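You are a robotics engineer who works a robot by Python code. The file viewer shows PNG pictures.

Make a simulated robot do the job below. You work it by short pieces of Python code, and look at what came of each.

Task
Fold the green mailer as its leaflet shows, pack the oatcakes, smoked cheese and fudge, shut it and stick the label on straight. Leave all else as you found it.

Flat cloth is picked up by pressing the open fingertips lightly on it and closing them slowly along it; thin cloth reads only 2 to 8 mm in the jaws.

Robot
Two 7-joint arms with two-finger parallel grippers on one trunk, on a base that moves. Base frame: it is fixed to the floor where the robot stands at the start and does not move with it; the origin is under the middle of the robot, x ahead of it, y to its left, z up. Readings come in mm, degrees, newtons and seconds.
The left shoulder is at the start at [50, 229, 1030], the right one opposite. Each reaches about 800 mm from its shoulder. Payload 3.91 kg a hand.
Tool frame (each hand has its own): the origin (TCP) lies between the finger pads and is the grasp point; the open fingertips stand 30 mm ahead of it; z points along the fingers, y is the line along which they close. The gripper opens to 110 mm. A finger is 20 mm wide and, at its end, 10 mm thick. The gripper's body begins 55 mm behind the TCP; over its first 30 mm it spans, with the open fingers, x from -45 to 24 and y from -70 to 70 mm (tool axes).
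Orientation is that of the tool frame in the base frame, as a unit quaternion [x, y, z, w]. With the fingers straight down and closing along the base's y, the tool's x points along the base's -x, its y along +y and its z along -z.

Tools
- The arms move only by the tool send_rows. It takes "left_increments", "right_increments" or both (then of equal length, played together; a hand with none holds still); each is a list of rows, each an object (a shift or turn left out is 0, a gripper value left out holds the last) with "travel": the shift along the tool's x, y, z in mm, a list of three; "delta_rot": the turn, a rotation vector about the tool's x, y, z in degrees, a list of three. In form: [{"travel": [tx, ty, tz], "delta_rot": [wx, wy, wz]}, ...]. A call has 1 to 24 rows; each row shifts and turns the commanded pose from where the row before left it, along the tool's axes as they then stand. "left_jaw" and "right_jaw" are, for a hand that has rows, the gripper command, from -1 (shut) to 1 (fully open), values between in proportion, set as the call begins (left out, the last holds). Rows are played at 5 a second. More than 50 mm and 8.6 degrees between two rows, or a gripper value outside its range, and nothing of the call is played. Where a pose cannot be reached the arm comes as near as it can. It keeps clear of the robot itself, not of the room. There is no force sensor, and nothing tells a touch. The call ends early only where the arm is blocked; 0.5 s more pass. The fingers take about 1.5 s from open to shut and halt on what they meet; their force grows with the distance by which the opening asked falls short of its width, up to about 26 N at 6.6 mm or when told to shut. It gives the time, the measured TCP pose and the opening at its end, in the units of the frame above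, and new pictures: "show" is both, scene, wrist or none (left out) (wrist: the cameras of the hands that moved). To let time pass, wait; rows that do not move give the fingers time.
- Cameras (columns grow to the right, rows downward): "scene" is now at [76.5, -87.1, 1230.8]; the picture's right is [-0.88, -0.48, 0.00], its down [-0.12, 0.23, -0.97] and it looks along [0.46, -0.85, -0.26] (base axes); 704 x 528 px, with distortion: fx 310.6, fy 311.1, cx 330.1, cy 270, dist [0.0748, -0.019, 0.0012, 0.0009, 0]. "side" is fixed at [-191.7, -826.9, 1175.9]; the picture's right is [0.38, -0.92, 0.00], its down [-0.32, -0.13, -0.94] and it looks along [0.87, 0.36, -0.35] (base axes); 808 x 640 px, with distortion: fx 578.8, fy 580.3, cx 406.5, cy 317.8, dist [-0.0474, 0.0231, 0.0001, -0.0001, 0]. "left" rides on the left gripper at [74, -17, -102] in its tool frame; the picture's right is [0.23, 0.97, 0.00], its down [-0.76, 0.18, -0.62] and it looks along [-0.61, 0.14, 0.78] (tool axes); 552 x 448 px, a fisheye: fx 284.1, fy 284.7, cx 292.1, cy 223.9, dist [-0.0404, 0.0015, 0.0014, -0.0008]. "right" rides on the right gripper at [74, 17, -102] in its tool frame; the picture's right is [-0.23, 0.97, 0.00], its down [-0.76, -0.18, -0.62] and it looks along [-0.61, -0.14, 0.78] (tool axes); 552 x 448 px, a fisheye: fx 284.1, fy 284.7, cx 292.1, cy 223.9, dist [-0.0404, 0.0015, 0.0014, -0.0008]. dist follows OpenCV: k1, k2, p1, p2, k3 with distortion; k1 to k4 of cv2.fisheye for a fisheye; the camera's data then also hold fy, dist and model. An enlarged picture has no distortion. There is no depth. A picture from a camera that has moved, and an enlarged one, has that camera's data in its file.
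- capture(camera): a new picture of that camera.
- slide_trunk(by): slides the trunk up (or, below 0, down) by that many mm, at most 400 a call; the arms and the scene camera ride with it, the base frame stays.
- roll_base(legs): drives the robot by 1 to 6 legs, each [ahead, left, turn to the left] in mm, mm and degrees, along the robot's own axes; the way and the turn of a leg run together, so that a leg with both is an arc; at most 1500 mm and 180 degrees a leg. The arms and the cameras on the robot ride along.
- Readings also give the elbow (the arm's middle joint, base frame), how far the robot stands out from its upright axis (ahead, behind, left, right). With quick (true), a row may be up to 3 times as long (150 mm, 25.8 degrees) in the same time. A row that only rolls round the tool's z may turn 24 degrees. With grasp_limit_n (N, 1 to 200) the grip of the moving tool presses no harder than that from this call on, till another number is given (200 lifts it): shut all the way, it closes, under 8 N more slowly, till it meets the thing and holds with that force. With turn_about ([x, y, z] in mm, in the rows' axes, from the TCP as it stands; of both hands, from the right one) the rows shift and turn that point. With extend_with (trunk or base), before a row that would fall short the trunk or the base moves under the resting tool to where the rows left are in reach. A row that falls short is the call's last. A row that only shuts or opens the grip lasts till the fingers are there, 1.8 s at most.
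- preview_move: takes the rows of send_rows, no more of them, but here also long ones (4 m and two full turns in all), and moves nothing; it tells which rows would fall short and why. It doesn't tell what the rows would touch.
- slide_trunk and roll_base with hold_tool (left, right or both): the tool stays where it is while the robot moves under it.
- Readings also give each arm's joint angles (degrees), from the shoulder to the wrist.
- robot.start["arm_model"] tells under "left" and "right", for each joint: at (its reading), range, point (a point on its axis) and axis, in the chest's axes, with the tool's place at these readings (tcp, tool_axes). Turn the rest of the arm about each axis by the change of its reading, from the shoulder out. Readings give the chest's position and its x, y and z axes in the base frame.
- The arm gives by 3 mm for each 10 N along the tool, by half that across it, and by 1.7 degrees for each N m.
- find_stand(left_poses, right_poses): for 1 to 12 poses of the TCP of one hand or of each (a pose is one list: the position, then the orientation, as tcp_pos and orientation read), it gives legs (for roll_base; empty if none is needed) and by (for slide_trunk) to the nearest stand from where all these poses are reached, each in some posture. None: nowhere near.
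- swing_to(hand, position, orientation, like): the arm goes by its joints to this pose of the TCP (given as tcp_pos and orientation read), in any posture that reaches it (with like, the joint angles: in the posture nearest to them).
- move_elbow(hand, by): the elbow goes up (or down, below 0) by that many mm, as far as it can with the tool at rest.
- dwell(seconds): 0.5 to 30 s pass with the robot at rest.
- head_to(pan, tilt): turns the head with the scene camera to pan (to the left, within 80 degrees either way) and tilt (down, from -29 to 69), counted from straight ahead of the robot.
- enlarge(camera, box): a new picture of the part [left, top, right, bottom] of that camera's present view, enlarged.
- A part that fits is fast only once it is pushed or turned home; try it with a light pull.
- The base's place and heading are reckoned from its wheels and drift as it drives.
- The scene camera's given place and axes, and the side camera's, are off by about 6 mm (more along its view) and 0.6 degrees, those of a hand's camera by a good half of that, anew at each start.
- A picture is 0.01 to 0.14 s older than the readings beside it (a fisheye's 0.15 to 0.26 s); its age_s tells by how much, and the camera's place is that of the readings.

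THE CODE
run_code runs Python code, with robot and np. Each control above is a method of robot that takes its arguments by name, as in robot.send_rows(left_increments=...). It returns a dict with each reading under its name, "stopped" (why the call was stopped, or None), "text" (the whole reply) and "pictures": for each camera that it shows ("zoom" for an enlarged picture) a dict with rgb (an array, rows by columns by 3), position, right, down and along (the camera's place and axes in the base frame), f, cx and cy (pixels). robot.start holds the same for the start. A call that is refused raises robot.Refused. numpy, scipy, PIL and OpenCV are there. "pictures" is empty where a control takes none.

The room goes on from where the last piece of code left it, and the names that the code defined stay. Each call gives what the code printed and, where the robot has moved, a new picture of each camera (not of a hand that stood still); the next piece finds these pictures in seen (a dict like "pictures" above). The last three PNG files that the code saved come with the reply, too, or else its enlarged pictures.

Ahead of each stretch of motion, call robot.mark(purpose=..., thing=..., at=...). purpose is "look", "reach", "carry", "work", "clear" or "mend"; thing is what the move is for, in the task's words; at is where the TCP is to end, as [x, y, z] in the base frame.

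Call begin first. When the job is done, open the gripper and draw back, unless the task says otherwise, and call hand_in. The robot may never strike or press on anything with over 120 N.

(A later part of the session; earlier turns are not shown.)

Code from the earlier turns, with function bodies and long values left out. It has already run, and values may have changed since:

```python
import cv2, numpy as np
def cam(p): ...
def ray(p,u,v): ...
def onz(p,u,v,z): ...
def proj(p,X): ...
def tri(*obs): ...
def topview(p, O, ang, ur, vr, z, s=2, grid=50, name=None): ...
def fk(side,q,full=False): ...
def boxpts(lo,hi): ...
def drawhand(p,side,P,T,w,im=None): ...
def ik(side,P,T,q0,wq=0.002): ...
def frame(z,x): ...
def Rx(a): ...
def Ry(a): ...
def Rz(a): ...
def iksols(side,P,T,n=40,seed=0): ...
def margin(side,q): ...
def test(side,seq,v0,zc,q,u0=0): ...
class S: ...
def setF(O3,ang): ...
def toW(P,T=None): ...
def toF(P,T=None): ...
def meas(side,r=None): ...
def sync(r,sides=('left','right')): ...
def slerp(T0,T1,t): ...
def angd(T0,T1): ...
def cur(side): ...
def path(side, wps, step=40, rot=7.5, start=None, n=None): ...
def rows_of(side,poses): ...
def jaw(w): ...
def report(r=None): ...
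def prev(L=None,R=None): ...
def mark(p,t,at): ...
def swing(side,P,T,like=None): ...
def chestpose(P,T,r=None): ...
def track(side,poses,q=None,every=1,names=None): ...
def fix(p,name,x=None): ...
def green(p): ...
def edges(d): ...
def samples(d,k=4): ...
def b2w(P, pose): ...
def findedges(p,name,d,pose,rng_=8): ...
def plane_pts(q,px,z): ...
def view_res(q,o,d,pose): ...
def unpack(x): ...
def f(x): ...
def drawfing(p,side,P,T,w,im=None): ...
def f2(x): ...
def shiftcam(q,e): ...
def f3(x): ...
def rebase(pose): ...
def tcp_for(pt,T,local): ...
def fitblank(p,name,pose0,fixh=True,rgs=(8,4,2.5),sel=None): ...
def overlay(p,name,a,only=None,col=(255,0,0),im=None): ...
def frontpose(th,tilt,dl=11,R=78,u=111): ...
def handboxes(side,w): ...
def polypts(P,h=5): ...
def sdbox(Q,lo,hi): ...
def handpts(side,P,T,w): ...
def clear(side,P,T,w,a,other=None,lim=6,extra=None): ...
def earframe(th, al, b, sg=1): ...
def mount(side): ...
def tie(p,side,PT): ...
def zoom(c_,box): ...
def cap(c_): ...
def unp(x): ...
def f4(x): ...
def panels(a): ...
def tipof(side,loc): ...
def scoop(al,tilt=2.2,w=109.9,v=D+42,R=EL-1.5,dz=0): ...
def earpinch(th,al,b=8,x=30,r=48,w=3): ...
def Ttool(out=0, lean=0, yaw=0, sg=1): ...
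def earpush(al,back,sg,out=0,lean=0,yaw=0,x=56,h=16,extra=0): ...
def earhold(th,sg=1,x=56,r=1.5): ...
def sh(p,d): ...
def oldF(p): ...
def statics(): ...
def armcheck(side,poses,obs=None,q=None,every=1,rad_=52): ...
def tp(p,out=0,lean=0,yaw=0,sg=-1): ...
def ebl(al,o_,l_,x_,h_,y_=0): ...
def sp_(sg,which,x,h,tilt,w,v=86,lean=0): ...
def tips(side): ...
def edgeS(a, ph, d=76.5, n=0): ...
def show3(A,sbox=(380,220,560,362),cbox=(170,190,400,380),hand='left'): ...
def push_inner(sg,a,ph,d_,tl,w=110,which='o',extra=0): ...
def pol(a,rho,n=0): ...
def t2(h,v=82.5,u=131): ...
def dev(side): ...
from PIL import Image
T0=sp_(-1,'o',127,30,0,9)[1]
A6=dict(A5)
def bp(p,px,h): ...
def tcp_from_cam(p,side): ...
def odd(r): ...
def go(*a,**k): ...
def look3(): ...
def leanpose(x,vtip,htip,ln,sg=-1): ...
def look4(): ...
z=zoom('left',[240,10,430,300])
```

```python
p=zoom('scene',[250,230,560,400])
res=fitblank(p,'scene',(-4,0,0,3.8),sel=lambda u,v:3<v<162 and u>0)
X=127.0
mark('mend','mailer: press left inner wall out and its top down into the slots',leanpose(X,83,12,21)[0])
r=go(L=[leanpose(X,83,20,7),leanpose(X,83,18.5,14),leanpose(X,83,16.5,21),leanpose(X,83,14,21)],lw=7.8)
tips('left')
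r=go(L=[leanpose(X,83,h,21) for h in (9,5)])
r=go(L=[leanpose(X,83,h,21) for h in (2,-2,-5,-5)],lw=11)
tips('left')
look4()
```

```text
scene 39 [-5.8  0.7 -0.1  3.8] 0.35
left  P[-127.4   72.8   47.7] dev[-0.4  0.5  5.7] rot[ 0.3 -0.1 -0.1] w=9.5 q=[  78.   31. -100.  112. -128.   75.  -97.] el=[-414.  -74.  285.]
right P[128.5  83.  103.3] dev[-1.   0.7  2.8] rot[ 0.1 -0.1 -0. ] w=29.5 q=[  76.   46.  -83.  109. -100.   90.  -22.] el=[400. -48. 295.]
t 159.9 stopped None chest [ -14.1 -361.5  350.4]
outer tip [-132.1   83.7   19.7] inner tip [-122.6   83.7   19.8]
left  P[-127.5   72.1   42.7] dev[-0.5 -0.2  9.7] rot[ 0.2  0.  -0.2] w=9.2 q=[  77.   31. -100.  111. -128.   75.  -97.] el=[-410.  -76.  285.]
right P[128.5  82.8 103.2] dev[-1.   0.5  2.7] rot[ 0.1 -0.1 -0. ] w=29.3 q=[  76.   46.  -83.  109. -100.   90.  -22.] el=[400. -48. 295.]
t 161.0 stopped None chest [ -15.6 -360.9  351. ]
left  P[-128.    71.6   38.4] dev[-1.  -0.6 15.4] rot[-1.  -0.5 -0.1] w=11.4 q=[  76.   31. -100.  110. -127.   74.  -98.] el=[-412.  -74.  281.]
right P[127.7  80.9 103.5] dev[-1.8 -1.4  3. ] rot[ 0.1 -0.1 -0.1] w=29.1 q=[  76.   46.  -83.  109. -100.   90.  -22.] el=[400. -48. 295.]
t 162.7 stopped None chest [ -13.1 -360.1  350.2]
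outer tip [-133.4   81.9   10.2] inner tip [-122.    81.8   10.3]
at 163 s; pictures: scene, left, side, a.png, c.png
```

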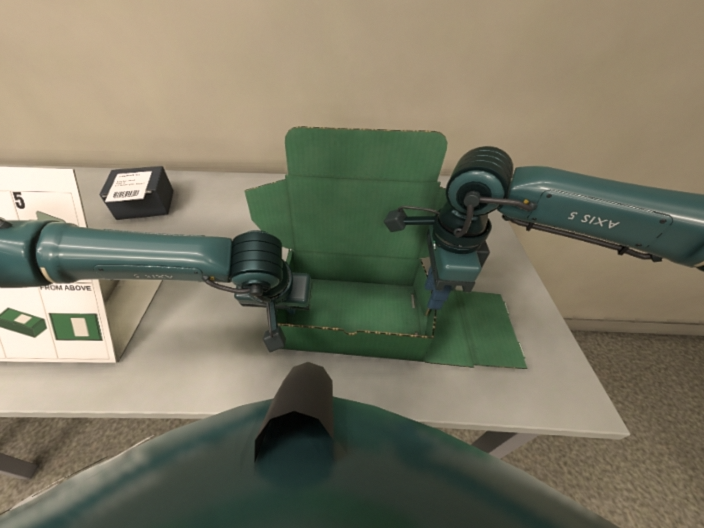

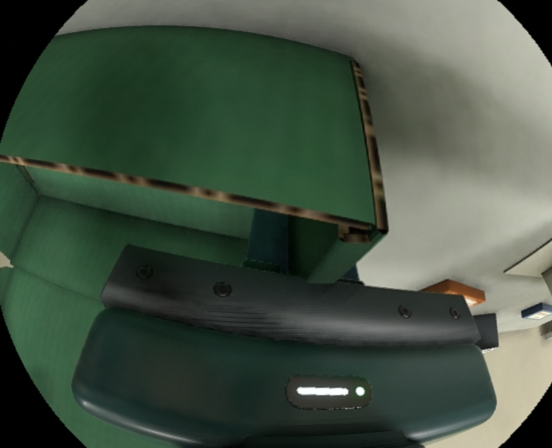

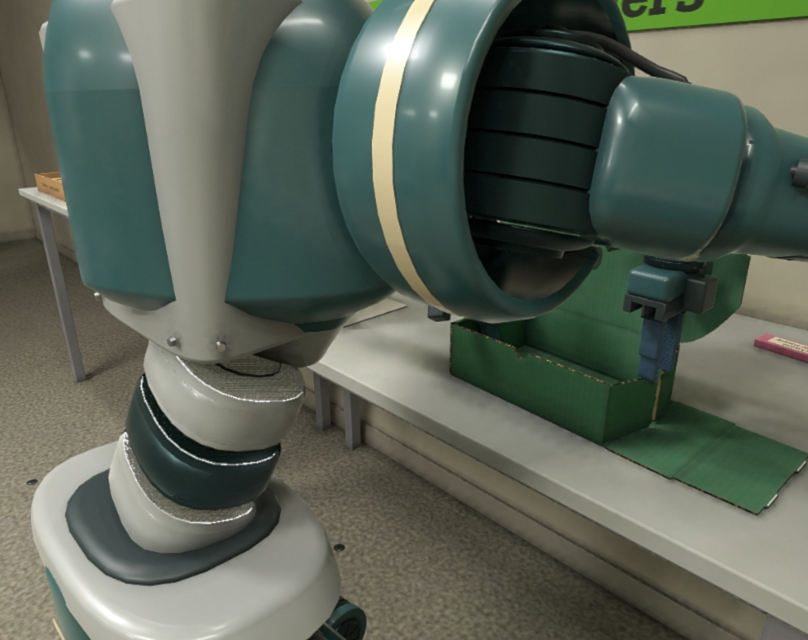

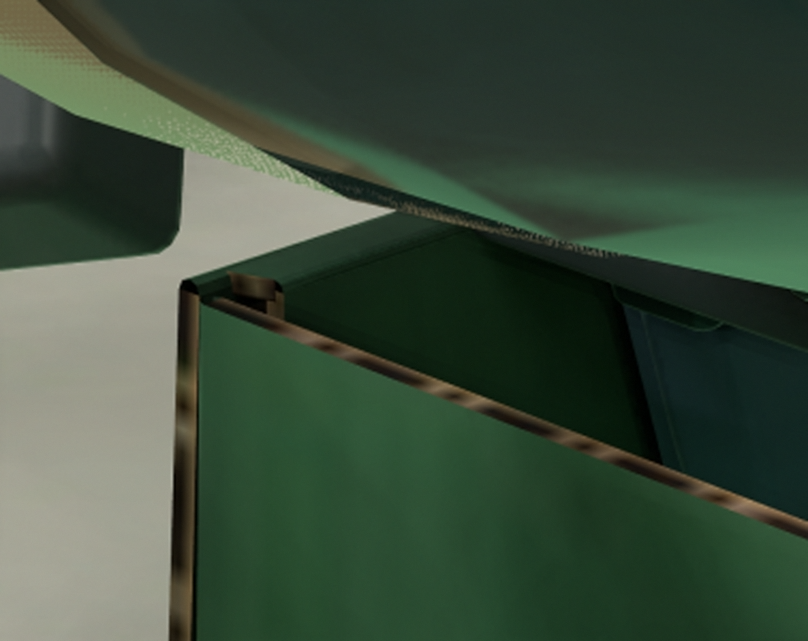

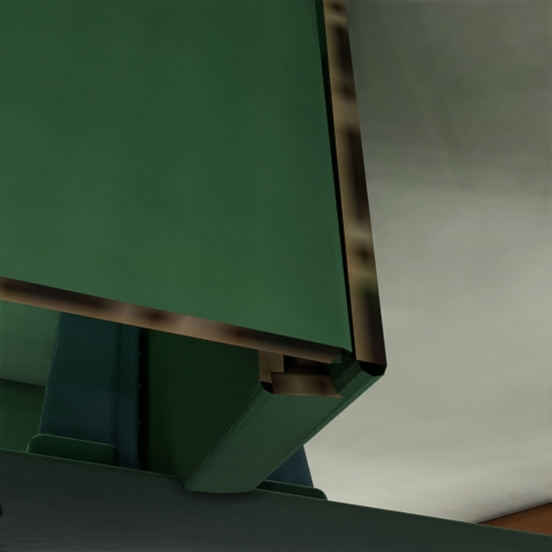

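```python
mark('clear','mailer: release left wall to check the tabs',leanpose(128,83,22,0)[0])
r=go(L=[leanpose(127.6,83,5,21),leanpose(128,83,14,20),leanpose(128,83,19,14),leanpose(128,83,21,7),leanpose(128,83,22,0)],lw=20)
tips('left')
z=zoom('side',[440,305,490,345]); Image.fromarray(z['rgb']).save('a.png')
z=zoom('left',[270,60,340,160]); Image.fromarray(z['rgb']).save('b.png')
z=zoom('left',[240,10,430,300]); Image.fromarray(z['rgb']).save('c.png')
```

```text
left  P[-127.6   81.1   53. ] dev[ 0.4 -1.9  1. ] rot[-0.4 -0.2  0. ] w=20.3 q=[  79.   26.  -95.   95. -100.   81. -115.] el=[-389.  -55.  293.]
right P[127.6  81.2 103.4] dev[-1.9 -1.1  2.9] rot[-0.2 -0.  -0.1] w=29.0 q=[  76.   46.  -83.  109. -100.   90.  -22.] el=[400. -48. 295.]
t 164.1 stopped None chest [ -14.  -359.9  349.5]
outer tip [-137.7   80.9   23. ] inner tip [-117.4   80.9   23. ]
at 164 s; pictures: scene, left, side, a.png, b.png, c.png
```

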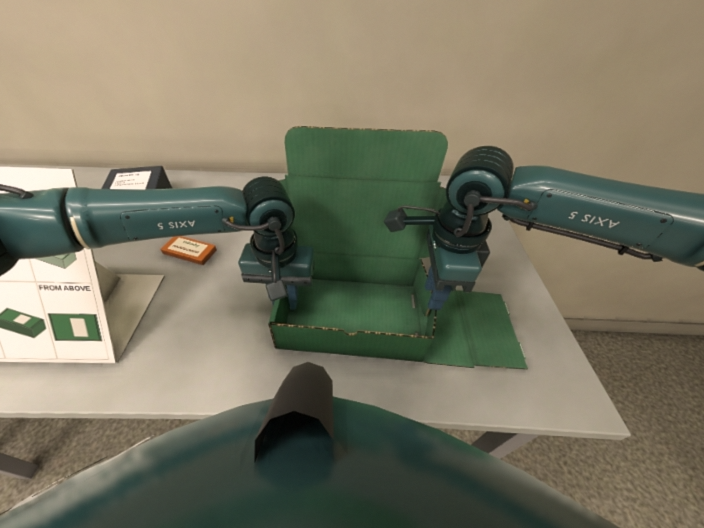

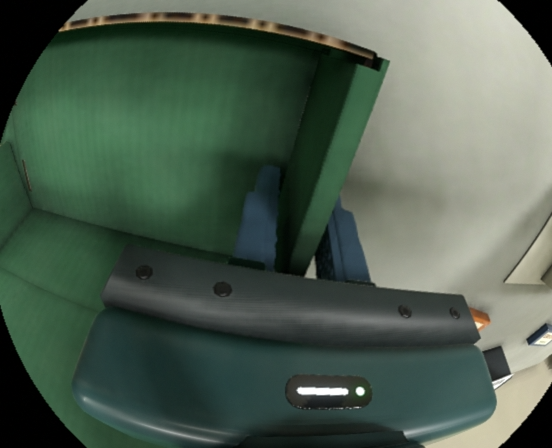

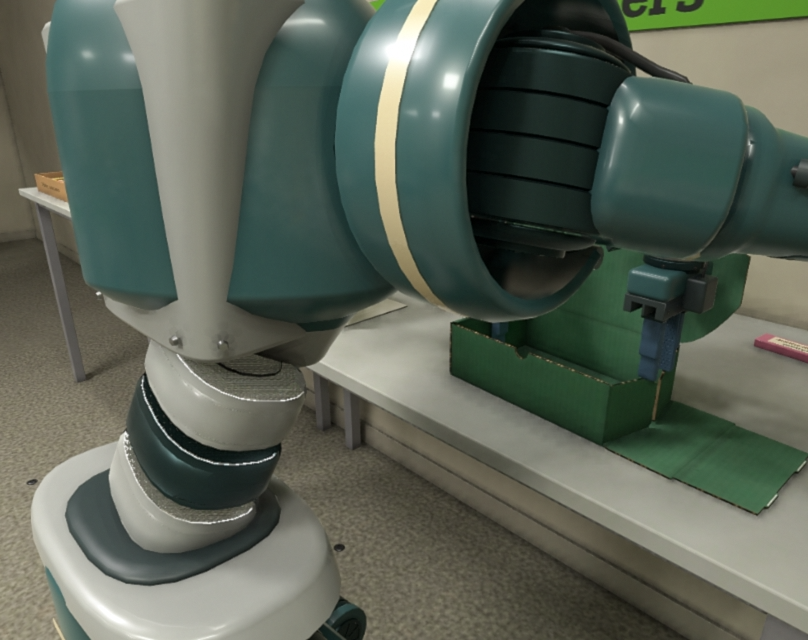

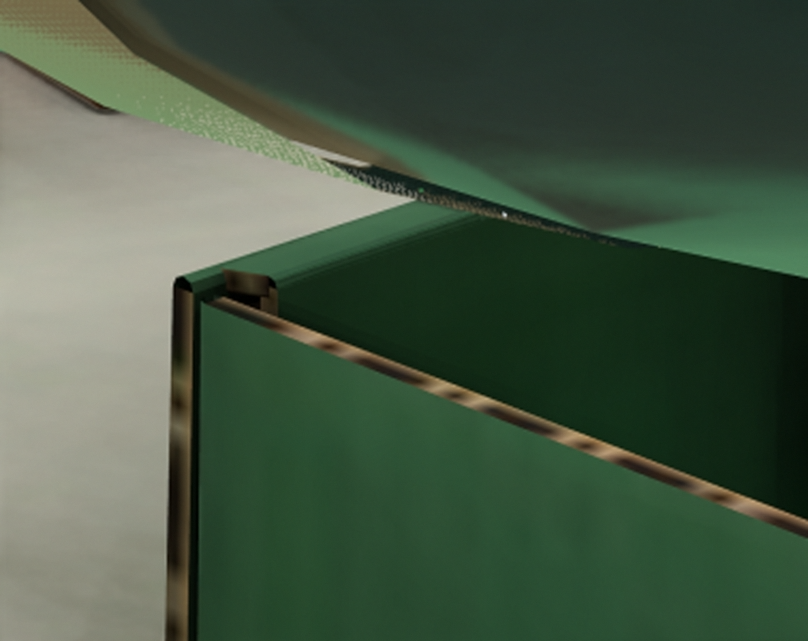

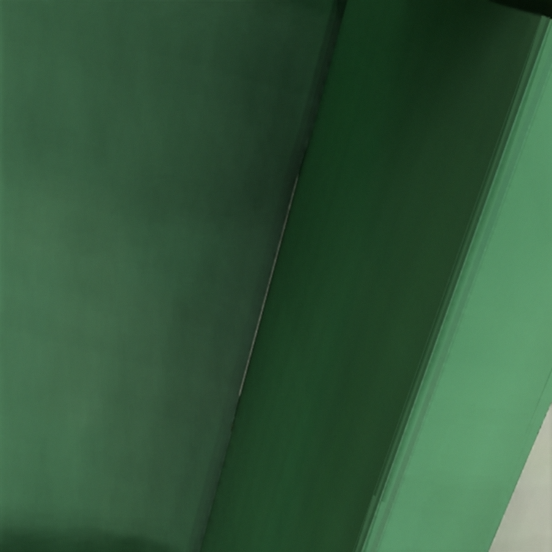

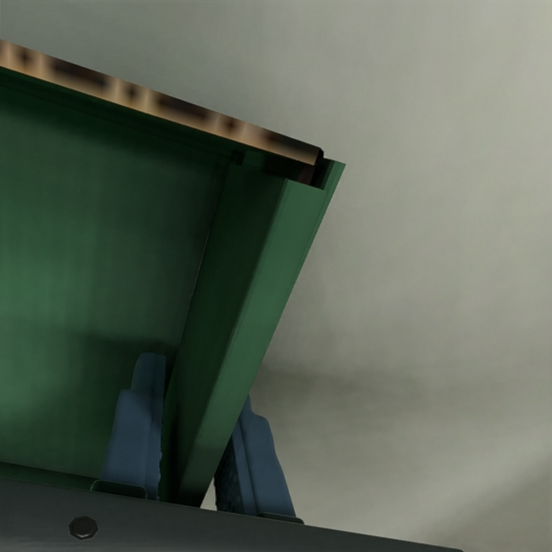

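```python
p=zoom('scene',[250,230,560,400])
res=fitblank(p,'scene',(-6,0,0,3.8),sel=lambda u,v:3<v<162 and 0<u<200)
print(res)
print([np.round(edgeS(0,ph,73,1),1) for ph in (0,30,90,110)])
print([np.round(pol(a,84,1.5),1) for a in (0,30,90)])
P,T=push_inner(1,0,167,58,35); print(np.round(P,1),np.round(T,2))
zs=zoom('side',[760,440,808,520]); zc=zoom('scene',[495,290,545,375])
Image.fromarray(zs['rgb']).save('a.png');Image.fromarray(zc['rgb']).save('b.png')
A7=dict(A6);A7.update(u=res[0],v=res[1],yaw=res[2],f=89,b=89,oL=89.5,sL=90,iL=90,efL=90,ebL=90)
overlay(p,'scene',A7).save('c.png')
```

```text
scene 20 [-7.5  1.2 -0.3  3.8] 0.15
[-7.54  1.19 -0.29  3.8 ]
[array([284.6,   1.3]), array([275.1,  39.5]), array([210.8,  79.7]), array([184.9,  76.3])]
[array([209.2,   0.8]), array([198.7,  43. ]), array([126.7,  86.3])]
[122.8  86.   82. ] [[ 0.   -0.82 -0.57]
 [-1.    0.    0.  ]
 [ 0.    0.57 -0.82]]
at 164 s; pictures: a.png, b.png, c.png
```

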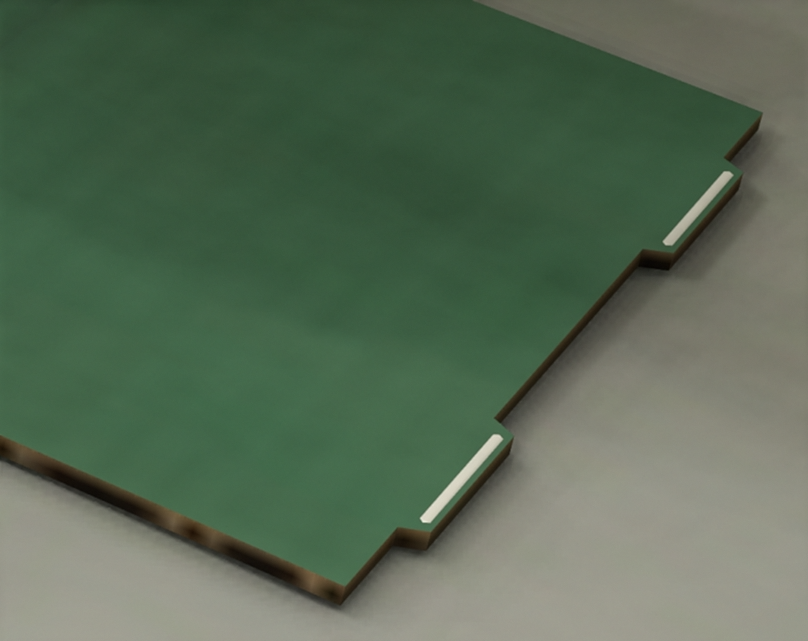

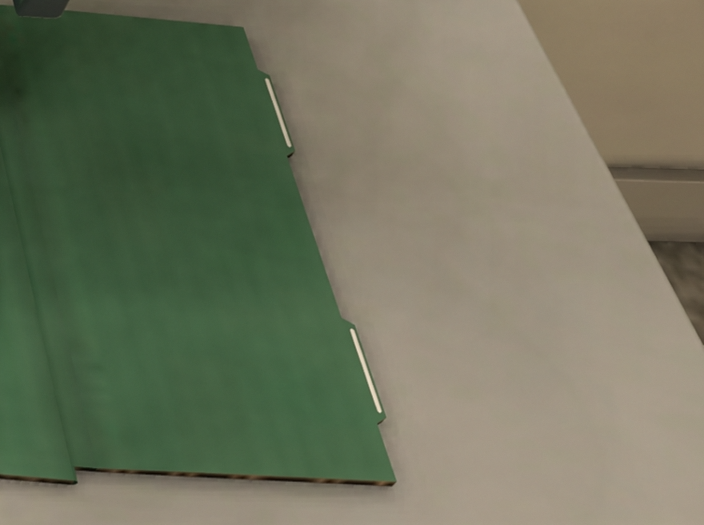

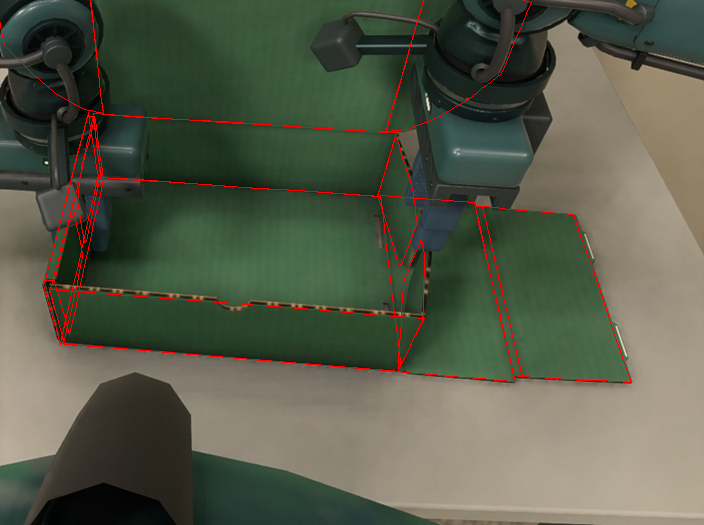

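```python
for a,b in [((346,586),(396,481)),((762,113),(244,27)),((497,418),(342,319)),((641,250),(288,155))]:
    X=tri((zs,)+a,(zc,)+b)
    print(X if not isinstance(X,tuple) else (np.round(toF(X[0]),1),X[1:]), bp(zs,a,3.8),bp(zc,b,3.8))
res=fitblank(p,'scene',(-6,0,0,3.8),sel=lambda u,v:3<v<162 and 0<u)
pr=zoom('right',[150,80,420,200])
Image.fromarray(pr['rgb']).save('a.png')
```

```text
(array([283.4,  12.8,   2.3]), ([5.5, 5.5],)) [286.   18.6   3.8] [277.3   7.4   3.8]
(array([286.9, 167.9,   1.2]), ([6.4, 6.4],)) [289.8 174.5   3.8] [278.9 159.1   3.8]
(array([284.7,  62. ,   2.1]), ([6.0, 6.0],)) [287.5  68.8   3.8] [277.9  55.5   3.8]
(array([285.8, 118. ,   1.6]), ([5.9, 5.9],)) [288.6 124.1   3.8] [278.7 110.7   3.8]
scene 39 [-7.6  1.5 -0.4  3.8] 0.26
at 164 s; pictures: a.png
```

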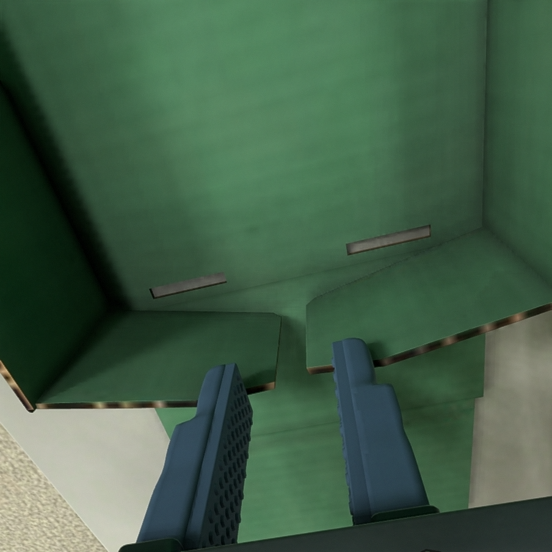

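```python
fs,fc,fr=fix(zs,'side'),fix(zc,'scene'),fix(pr,'right')
for a,b in [((346,586),(396,481)),((762,113),(244,27)),((497,418),(342,319)),((641,250),(288,155))]:
    X=tri((fs,)+a,(fc,)+b)
    print((np.round(toF(X[0]),1),X[1:]), bp(fs,a,3.8),bp(fc,b,3.8))
for px in [(149,290),(224,272),(228,281),(153,299),(346,244),(430,225),(431,236),(348,255),(118,311),(484,228)]: print(px,bp(fr,px,3.8))
```

```text
(array([280.5,   5.7,   4.1]), ([0.1, 0.1],)) [280.3   5.8   3.8] [280.8   5.9   3.8]
(array([282.2, 156.6,   4.3]), ([0.2, 0.2],)) [282.  157.2   3.8] [282.6 157.2   3.8]
(array([281.2,  53.7,   4.3]), ([0.1, 0.1],)) [281.1  54.7   3.8] [281.4  53.9   3.8]
(array([281.7, 108.2,   4.3]), ([0.4, 0.4],)) [281.4 108.3   3.8] [282.4 108.9   3.8]
(149, 290) [111.   21.6   3.8]
(224, 272) [111.   55.7   3.8]
(228, 281) [115.   56.1   3.8]
(153, 299) [115.1  21.6   3.8]
(346, 244) [111.6 107.6   3.8]
(430, 225) [112.  141.2   3.8]
(431, 236) [116.3 141.4   3.8]
(348, 255) [116.  107.7   3.8]
(118, 311) [116.7   4.2   3.8]
(484, 228) [118.  162.1   3.8]
at 164 s; pictures: none, as the robot has not moved
```

```python
rebase((-6.4,0.9,-0.5,3.8))
print(cur('left')[0],cur('right')[0], np.round(cur('left')[1],3))
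A8=dict(u=0,v=0,yaw=0,f=87,b=87,efL=90,ebL=90,efR=81,ebR=82,oL=90,sL=90,iL=90)
S=lambda x,h,t,w=110,v=82: sp_(1,'o',x,h,t,w,v=v)
Pr,Tr=cur('right')
wps=[(Pr+np.array([8,0,30]),Tr),(np.array([205,80,135.]),slerp(Tr,S(293,0,2.5)[1],0.5)),(S(295,55,2.5)[0],S(293,0,2.5)[1]),S(294,14,2.5)]
R1=path('right',wps,step=30,rot=8)
print(len(R1))
Lh=(np.array([-122.2,82,52.]),T0)
for P,T in R1: print(np.round(P),clear('right',P,T,110,A8,other=('left',)+Lh+(9,),lim=10,extra=statics()))
arc=[S(293,3,2.5),S(292,0.3,2.5),S(287,0,2.5),S(284,0,2.5),S(283.5,4,3.5)]
for ph,d,t in [(7,72.5,6),(15,72.5,9),(25,72.5,13),(37,72.5,18),(50,72.5,24),(63,72.5,30),(77,72.5,36),(92,72,41),(108,70,45)]:
    arc.append(S(*edgeS(0,ph,d,1),t))
print(prev(R=R1)); print(prev(R=[R1[-1]]+arc))
print(armcheck('right',R1+arc))
```

```text
[-122.31   81.04   52.  ] [135.18  82.58 100.5 ] [[ 0.01 -1.    0.  ]
 [-1.   -0.01  0.  ]
 [ 0.    0.   -1.  ]]
16
[139.  83. 116.] f-/efR:7 f+/ebR:7
[143.  83. 130.] 
[153.  82. 131.] 
[164.  82. 132.] 
[174.  81. 133.] 
[184.  81. 134.] 
[195.  80. 134.] 
[205.  80. 135.] 
[211.  80. 127.] 
[217.  81. 119.] 
[223.  81. 111.] 
[229.  81. 103.] 
[235.  82.  95.] 
[241.  82.  87.] 
[241.  82.  67.] 
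[240.  82.  46.] 
every row is in reach
None
every row is in reach
None
0 err 0.0 [ 77.  47. -82. 110. -99.  91. -23.] m 24 el [409. -49. 301.] {'leaflet': 494, 'cheese': 502}
1 err 0.0 [ 78.  47. -81. 110. -97.  93. -23.] m 22 el [412. -51. 307.] {'leaflet': 500, 'cheese': 513}
2 err 0.0 [ 78.  49. -81. 111. -97.  93. -32.] m 22 el [421. -57. 309.] {'leaflet': 511, 'cheese': 523}
3 err 0.0 [ 79.  51. -81. 112. -97.  92. -40.] m 23 el [428. -64. 311.] {'leaflet': 522, 'cheese': 532}
4 err 0.0 [ 79.  53. -81. 112. -96.  92. -49.] m 23 el [436. -71. 313.] {'leaflet': 533, 'cheese': 542}
5 err 0.0 [ 79.  55. -81. 113. -96.  91. -58.] m 24 el [443. -78. 314.] {'leaflet': 544, 'cheese': 551}
6 err 0.0 [ 79.  57. -81. 113. -96.  91. -67.] m 24 el [450. -85. 316.] {'leaflet': 555, 'cheese': 561}
7 err 0.0 [ 79.  59. -81. 113. -95.  90. -76.] m 25 el [457. -92. 318.] {'leaflet': 566, 'cheese': 571}
8 err 0.0 [ 78.  60. -82. 113. -96.  89. -85.] m 26 el [460. -97. 316.] {'leaflet': 572, 'cheese': 572}
9 err 0.0 [ 77.  61. -82. 113. -96.  88. -93.] m 27 el [ 463. -101.  315.] {'leaflet': 578, 'cheese': 574}
10 err 0.0 [  76.   62.  -83.  112.  -97.   86. -102.] m 29 el [ 466. -105.  313.] {'leaflet': 583, 'cheese': 576}
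11 err 0.0 [  76.   62.  -83.  112.  -97.   85. -111.] m 30 el [ 469. -109.  312.] {'leaflet': 589, 'cheese': 578}
12 err 0.0 [  75.   63.  -84.  111.  -98.   84. -119.] m 31 el [ 471. -113.  311.] {'leaflet': 595, 'cheese': 581}
13 err 0.0 [  74.   64.  -84.  111.  -98.   82. -128.] m 33 el [ 473. -116.  309.] {'leaflet': 601, 'cheese': 583}
14 err 0.0 [  72.   63.  -86.  110. -100.   80. -128.] m 34 el [ 471. -115.  303.] {'leaflet': 599, 'cheese': 574}
15 err 0.0 [  70.   62.  -87.  108. -102.   77. -128.] m 36 el [ 469. -114.  296.] {'leaflet': 597, 'cheese': 566}
16 err 0.0 [  69.   62.  -87.  107. -103.   76. -128.] m 37 el [ 467. -112.  292.] {'leaflet': 595, 'cheese': 561}
17 err 0.0 [  69.   61.  -88.  107. -103.   76. -128.] m 37 el [ 466. -111.  291.] {'leaflet': 594, 'cheese': 560}
18 err 0.0 [  69.   61.  -88.  107. -103.   76. -127.] m 37 el [ 464. -109.  290.] {'leaflet': 589, 'cheese': 555}
19 err 0.0 [  69.   60.  -88.  107. -103.   76. -127.] m 37 el [ 463. -107.  289.] {'leaflet': 586, 'cheese': 552}
20 err 0.0 [  69.   61.  -87.  108. -102.   76. -127.] m 36 el [ 465. -109.  291.] {'leaflet': 589, 'cheese': 557}
21 err 0.0 [  69.   63.  -86.  108. -100.   75. -129.] m 36 el [ 470. -116.  295.] {'leaflet': 600, 'cheese': 569}
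22 err 0.0 [  70.   64.  -85.  109.  -96.   74. -131.] m 35 el [ 476. -123.  299.] {'leaflet': 611, 'cheese': 582}
23 err 0.0 [  70.   66.  -83.  109.  -92.   73. -134.] m 35 el [ 482. -130.  304.] {'leaflet': 623, 'cheese': 597}
24 err 0.0 [  70.   68.  -81.  109.  -87.   71. -137.] m 35 el [ 487. -138.  308.] {'leaflet': 636, 'cheese': 613}
25 err 0.0 [  70.   70.  -79.  109.  -81.   69. -140.] m 32 el [ 492. -146.  311.] {'leaflet': 649, 'cheese': 628}
26 err 0.0 [  69.   71.  -77.  109.  -75.   66. -143.] m 29 el [ 495. -152.  312.] {'leaflet': 659, 'cheese': 638}
27 err 0.0 [  68.   72.  -76.  109.  -69.   63. -146.] m 26 el [ 496. -155.  311.] {'leaflet': 664, 'cheese': 643}
28 err 0.0 [  66.   71.  -75.  108.  -65.   60. -149.] m 23 el [ 495. -154.  307.] {'leaflet': 662, 'cheese': 639}
29 err 0.0 [  64.   70.  -75.  108.  -62.   57. -151.] m 21 el [ 492. -151.  301.] {'leaflet': 655, 'cheese': 629}
[  64.45   70.22  -74.51  108.2   -62.38   56.98 -150.85]
at 164 s; pictures: scene, side
```

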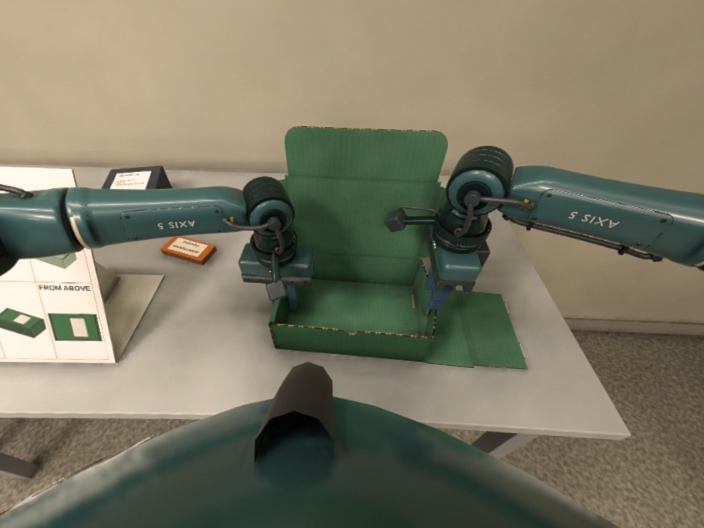

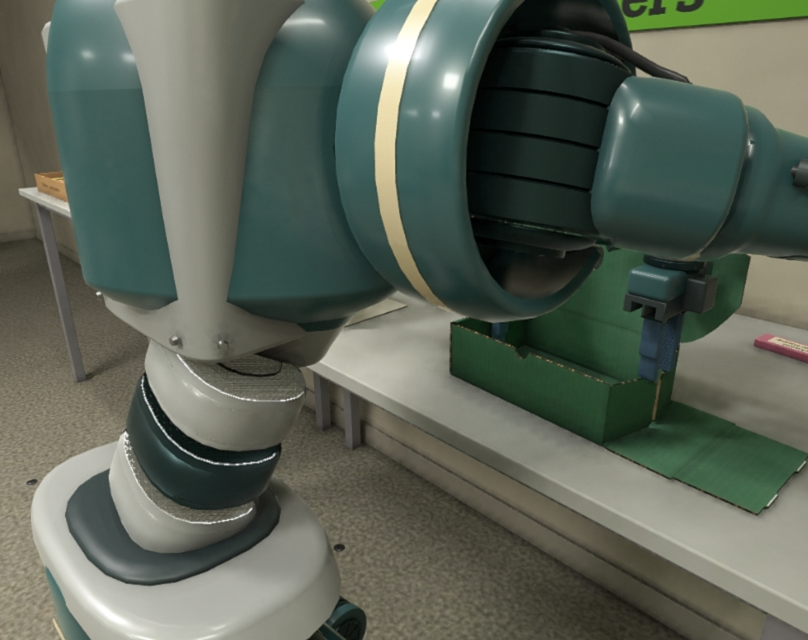

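```python
mark('reach','mailer: hold left wall; right hand to end of right side panel',S(294,10,2.5)[0])
r=go(L=[(np.array([-122.2,81.5,52.]),T0),(np.array([-122.2,81.5,52.]),T0)],R=R1[:2],lw=0)
R2=path('right',wps[1:3]+[S(294,10,2.5)],step=32,rot=8.3)
r=go(L=[(np.array([-122.2,81.5,50.]),T0)]*len(R2),R=R2,rw=110)
tips('right')
p=zoom('scene',[250,230,560,400]); overlay(p,'scene',A8).save('a.png')
p=zoom('side',[560,320,808,520]); overlay(p,'side',A8).save('b.png')
p=cap('right'); overlay(p,'right',A8).save('c.png')
```

```text
left  P[-121.7   80.5   51.4] dev[ 0.5 -1.  -0.6] rot[-0.3 -0.1  0. ] w=9.0 q=[  79.   26.  -95.   95. -100.   81. -116.] el=[-382.  -60.  293.]
right P[142.6  82.8 131. ] dev[-0.5  0.3  0.5] rot[-0.3  0.  -0.2] w=29.4 q=[ 78.  47. -81. 110. -97.  93. -23.] el=[413. -48. 305.]
t 164.9 stopped None chest [  -4.5 -360.4  349.5]
left  P[-121.7   80.7   51.4] dev[ 0.5 -0.8  1.4] rot[-0.3 -0.1 -0.1] w=9.0 q=[  79.   26.  -95.   94. -101.   81. -116.] el=[-381.  -66.  293.]
right P[239.5  82.1  42. ] dev[-0.9  0.1 -0.4] rot[-0.2 -0.2  0.1] w=109.8 q=[  69.   62.  -86.  108. -103.   77. -128.] el=[ 468. -115.  297.]
t 168.1 stopped None chest [  -4.4 -360.4  351.9]
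outer tip [293.1  82.1   9.8] inner tip [183.4  81.8  14.2]
at 168 s; pictures: scene, right, left, side, a.png, b.png, c.png
```

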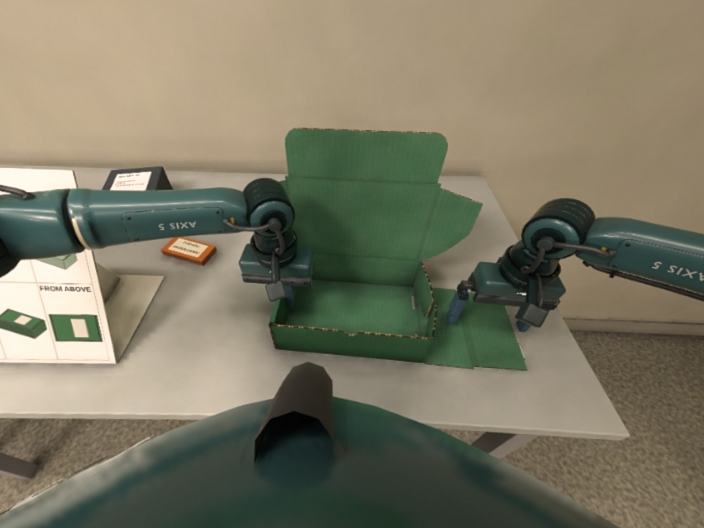

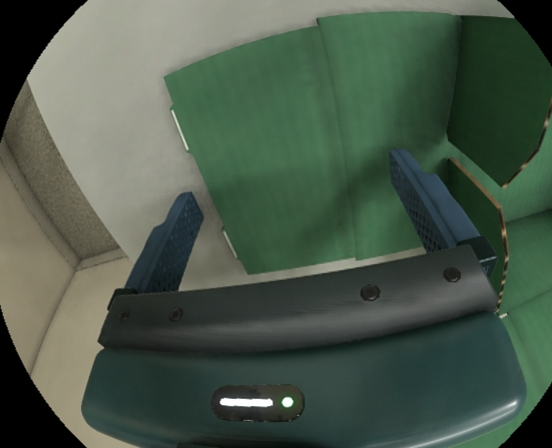

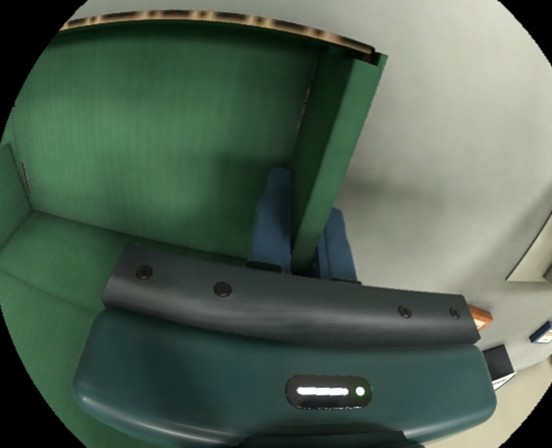

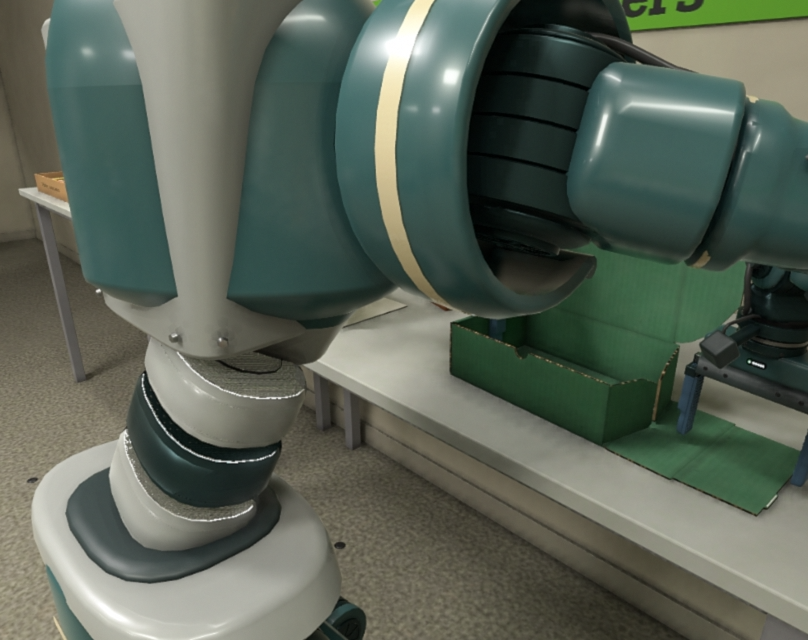

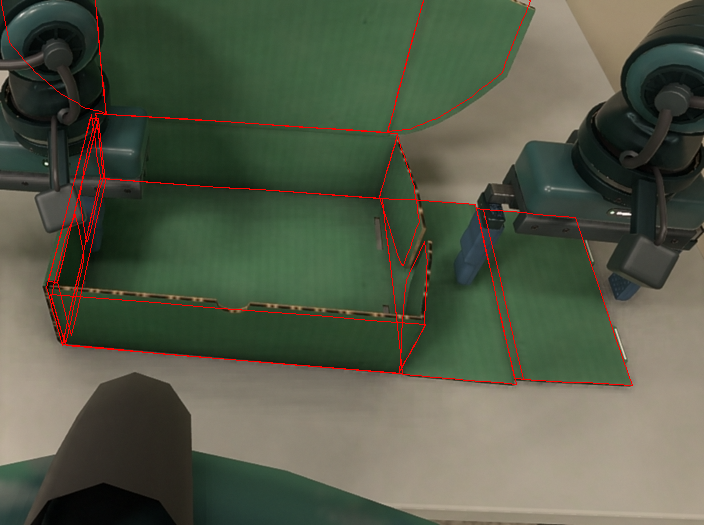

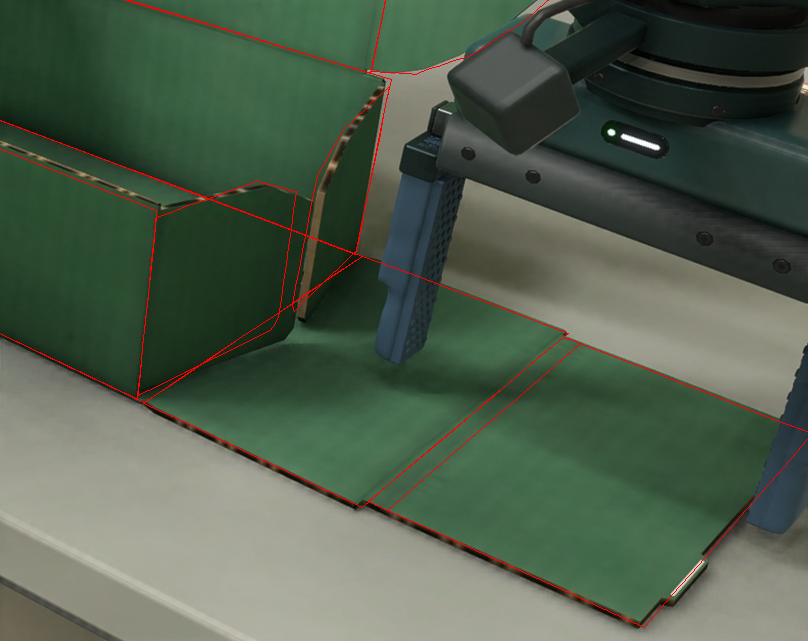

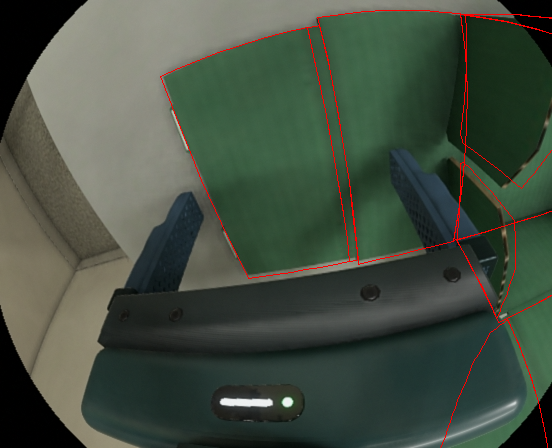

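```python
zs=zoom('side',[600,370,690,445]); zr=zoom('right',[410,0,552,220])
Image.fromarray(zs['rgb']).save('a.png');Image.fromarray(zr['rgb']).save('b.png')
zc=zoom('scene',[400,255,460,365]);Image.fromarray(zc['rgb']).save('c.png')
```

```text
at 168 s; pictures: a.png, b.png, c.png
```

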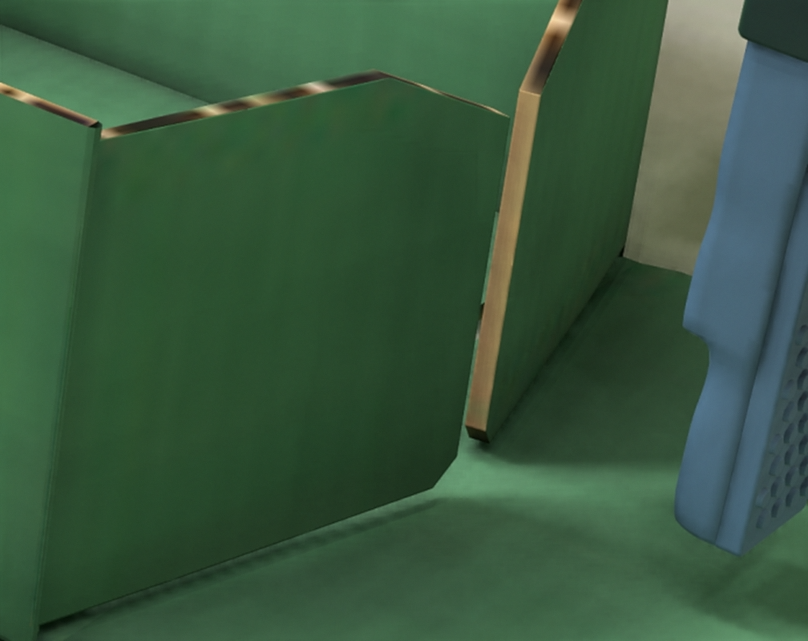

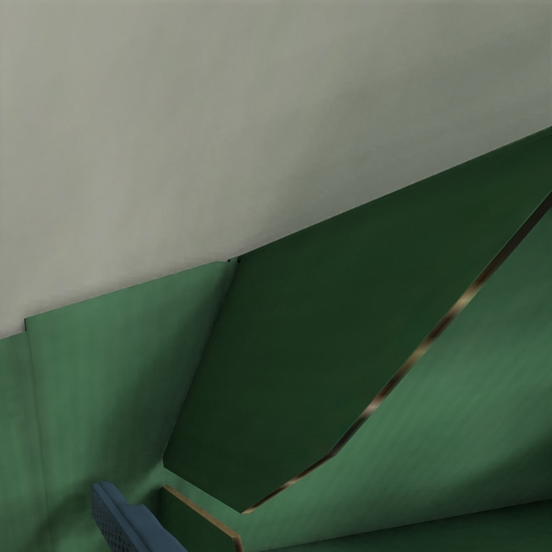

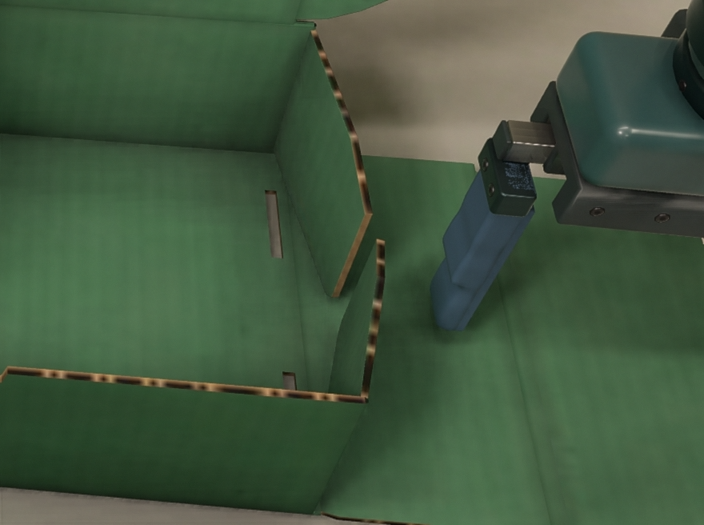

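```python
fs,fc,fr=fix(zs,'side'),fix(zc,'scene'),fix(zr,'right')
def T3(*o):
    X=tri(*o); return np.round(toF(X[0]),1),X[1]
print('front ear tip low',T3((fs,457,456),(fr,163,464)))
print('front ear tip top',T3((fs,509,117),(fr,241,511),(fc,385,241)))
print('front ear top knee',T3((fs,387,78),(fr,330,453)))
print('back ear tip low',T3((fs,486,431),(fr,163,488),(fc,339,296)))
print('back ear tip top',T3((fs,541,94),(fr,233,538),(fc,373,215)))
# front ear plane through outer face
a=T3((fs,457,456),(fr,163,464))[0]; 
def onplane(p,px,P0,n):
    o=toF(p['position']); q=bp(p,px,0.0); d=q-o
    return np.round(o+d*np.dot(P0-o,n)/np.dot(d,n),1)
n=np.cross(a-np.array([123.9,0,a[2]]),[0,0.02,1]); n/=np.linalg.norm(n)
for px in [(40,626),(433,488),(457,456),(104,139),(387,78),(509,117)]: print(px,onplane(fs,px,a,n))
```

```text
front ear tip low (array([143.9,  71.7,  11.9]), [1.7, 1.7])
front ear tip top (array([141.4,  74.9,  62.2]), [1.9, 2.7, 1.1])
front ear top knee (array([135.1,  50.2,  73.9]), [1.9, 1.9])
back ear tip low (array([139.4,  89. ,   7.5]), [1.2, 1.4, 0.4])
back ear tip top (array([139.3,  88.3,  60.6]), [1.8, 2.0, 0.4])
(40, 626) [123.4  -2.    6.9]
(433, 488) [142.3  66.    9.8]
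(457, 456) [143.3  69.6  13.9]
(104, 139) [123.   -1.8  79.7]
(387, 78) [136.3  45.7  77.8]
(509, 117) [142.9  69.1  66.7]
at 168 s; pictures: none, as the robot has not moved
```

```python
mark('work','mailer: lift and crease right inner wall',S(*edgeS(0,108,70,1),45)[0])
r=go(R=arc[:8])
tips('right')
A8.update(f=89,b=89,efR=76,ebR=77,sR=5,iR=20)
p=zoom('scene',[400,230,600,400]); overlay(p,'scene',A8).save('a.png')
p=zoom('side',[640,340,808,520]); overlay(p,'side',A8).save('b.png')
```

```text
left  P[-124.7   82.    53.2] dev[-2.5  0.5  3.2] rot[-0.4  0.3  0. ] w=9.0 q=[  79.   26.  -95.   94. -101.   81. -116.] el=[-381.  -64.  295.]
right P[232.9  83.5  77.3] dev[2.2 1.5 2.3] rot[-0.  -1.  -0.4] w=109.8 q=[  69.   66.  -81.  109.  -93.   74. -133.] el=[ 482. -127.  304.]
t 170.2 stopped None chest [  -4.3 -360.5  351.9]
outer tip [280.3  83.2  36.5] inner tip [172.9  83.9  59.4]
at 170 s; pictures: scene, right, side, a.png, b.png
```

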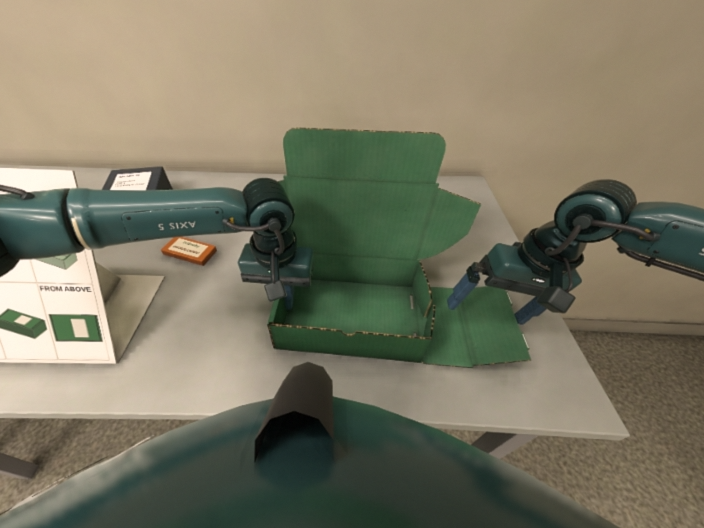

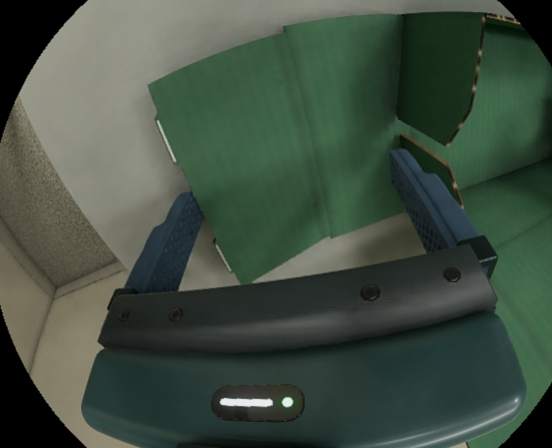

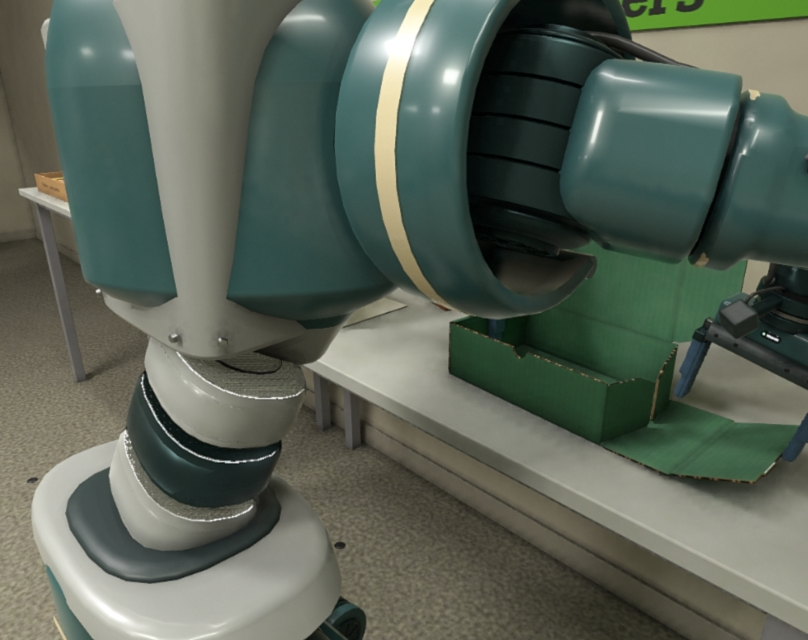

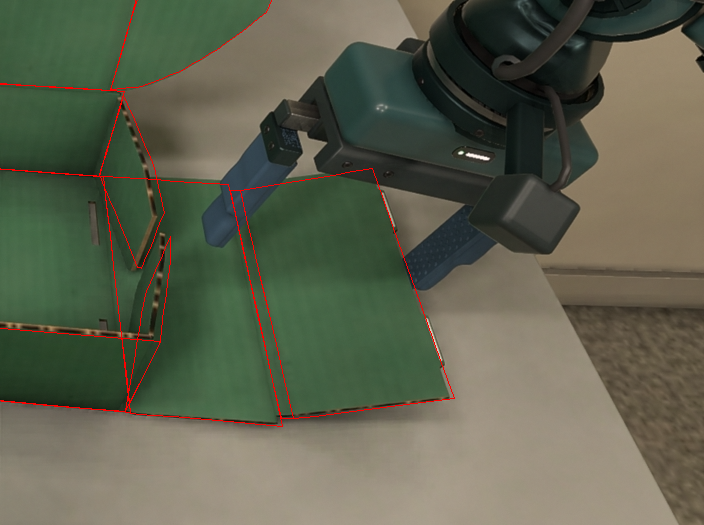

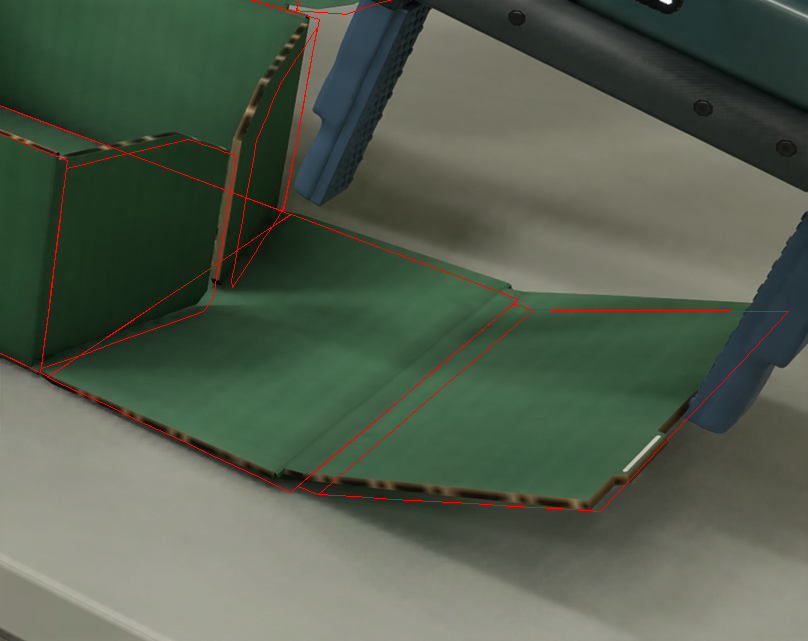

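```python
arc2=[S(*edgeS(0,ph,d,1),t) for ph,d,t in [(37,73,18),(50,73,24),(63,73,30),(77,73,36),(92,72.5,41),(108,70,45)]]
pi=lambda ph,d,t:(lambda PT:(PT[0]+np.array([0,-4,0]),PT[1]))(push_inner(1,0,ph,d,t))
arc2+=[pi(122,65,44),pi(137,61,41),pi(152,59,38),pi(167,58,35),pi(167,58,35),pi(145,60,31),pi(122,62,25),pi(100,64,18),S(232,68,11)]
Ax=dict(A8);Ax.update(sR=0,iR=0)
for P,T in arc2: print(np.round(P),np.round(tipof(P,T,110)[0]) if False else '',clear('right',P,T,110,Ax,other=('left',)+Lh+(9,),lim=8,extra=statics()))
prev(R=arc2)
r=go(R=arc2)
tips('right')
A8.update(sR=12,iR=69)
p=zoom('scene',[400,230,600,400]); overlay(p,'scene',A8).save('a.png')
p=zoom('side',[600,320,808,520]); overlay(p,'side',A8).save('b.png')
```

```text
[227.  82.  93.]  
[221.  82. 110.]  
[212.  82. 124.]  
[201.  82. 134.]  
[186.  82. 138.]  
[171.  82. 134.]  
[157.  82. 123.]  
[142.  82. 109.]  
[131.  82.  96.]  
[123.  82.  82.]  
[123.  82.  82.]  
[127.  82.  98.]  
[140.  82. 112.]  
[157.  82. 116.]  
[184.  82. 108.]  
every row is in reach
left  P[-123.4   81.1   52.4] dev[-1.2 -0.4  2.4] rot[-0.2 -0.2  0.1] w=9.0 q=[  79.   26.  -95.   95. -100.   81. -115.] el=[-384.  -62.  293.]
right P[183.5  81.7 110.7] dev[-0.2 -0.3  2.8] rot[-0.1  0.   0. ] w=109.8 q=[  79.   60.  -86.  112.  -91.   77. -124.] el=[463. -96. 316.]
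t 173.5 stopped None chest [  -4.  -362.   348.7]
outer tip [231.6  81.7  70.7] inner tip [123.9  81.7  91.8]
at 174 s; pictures: scene, right, side, a.png, b.png
```

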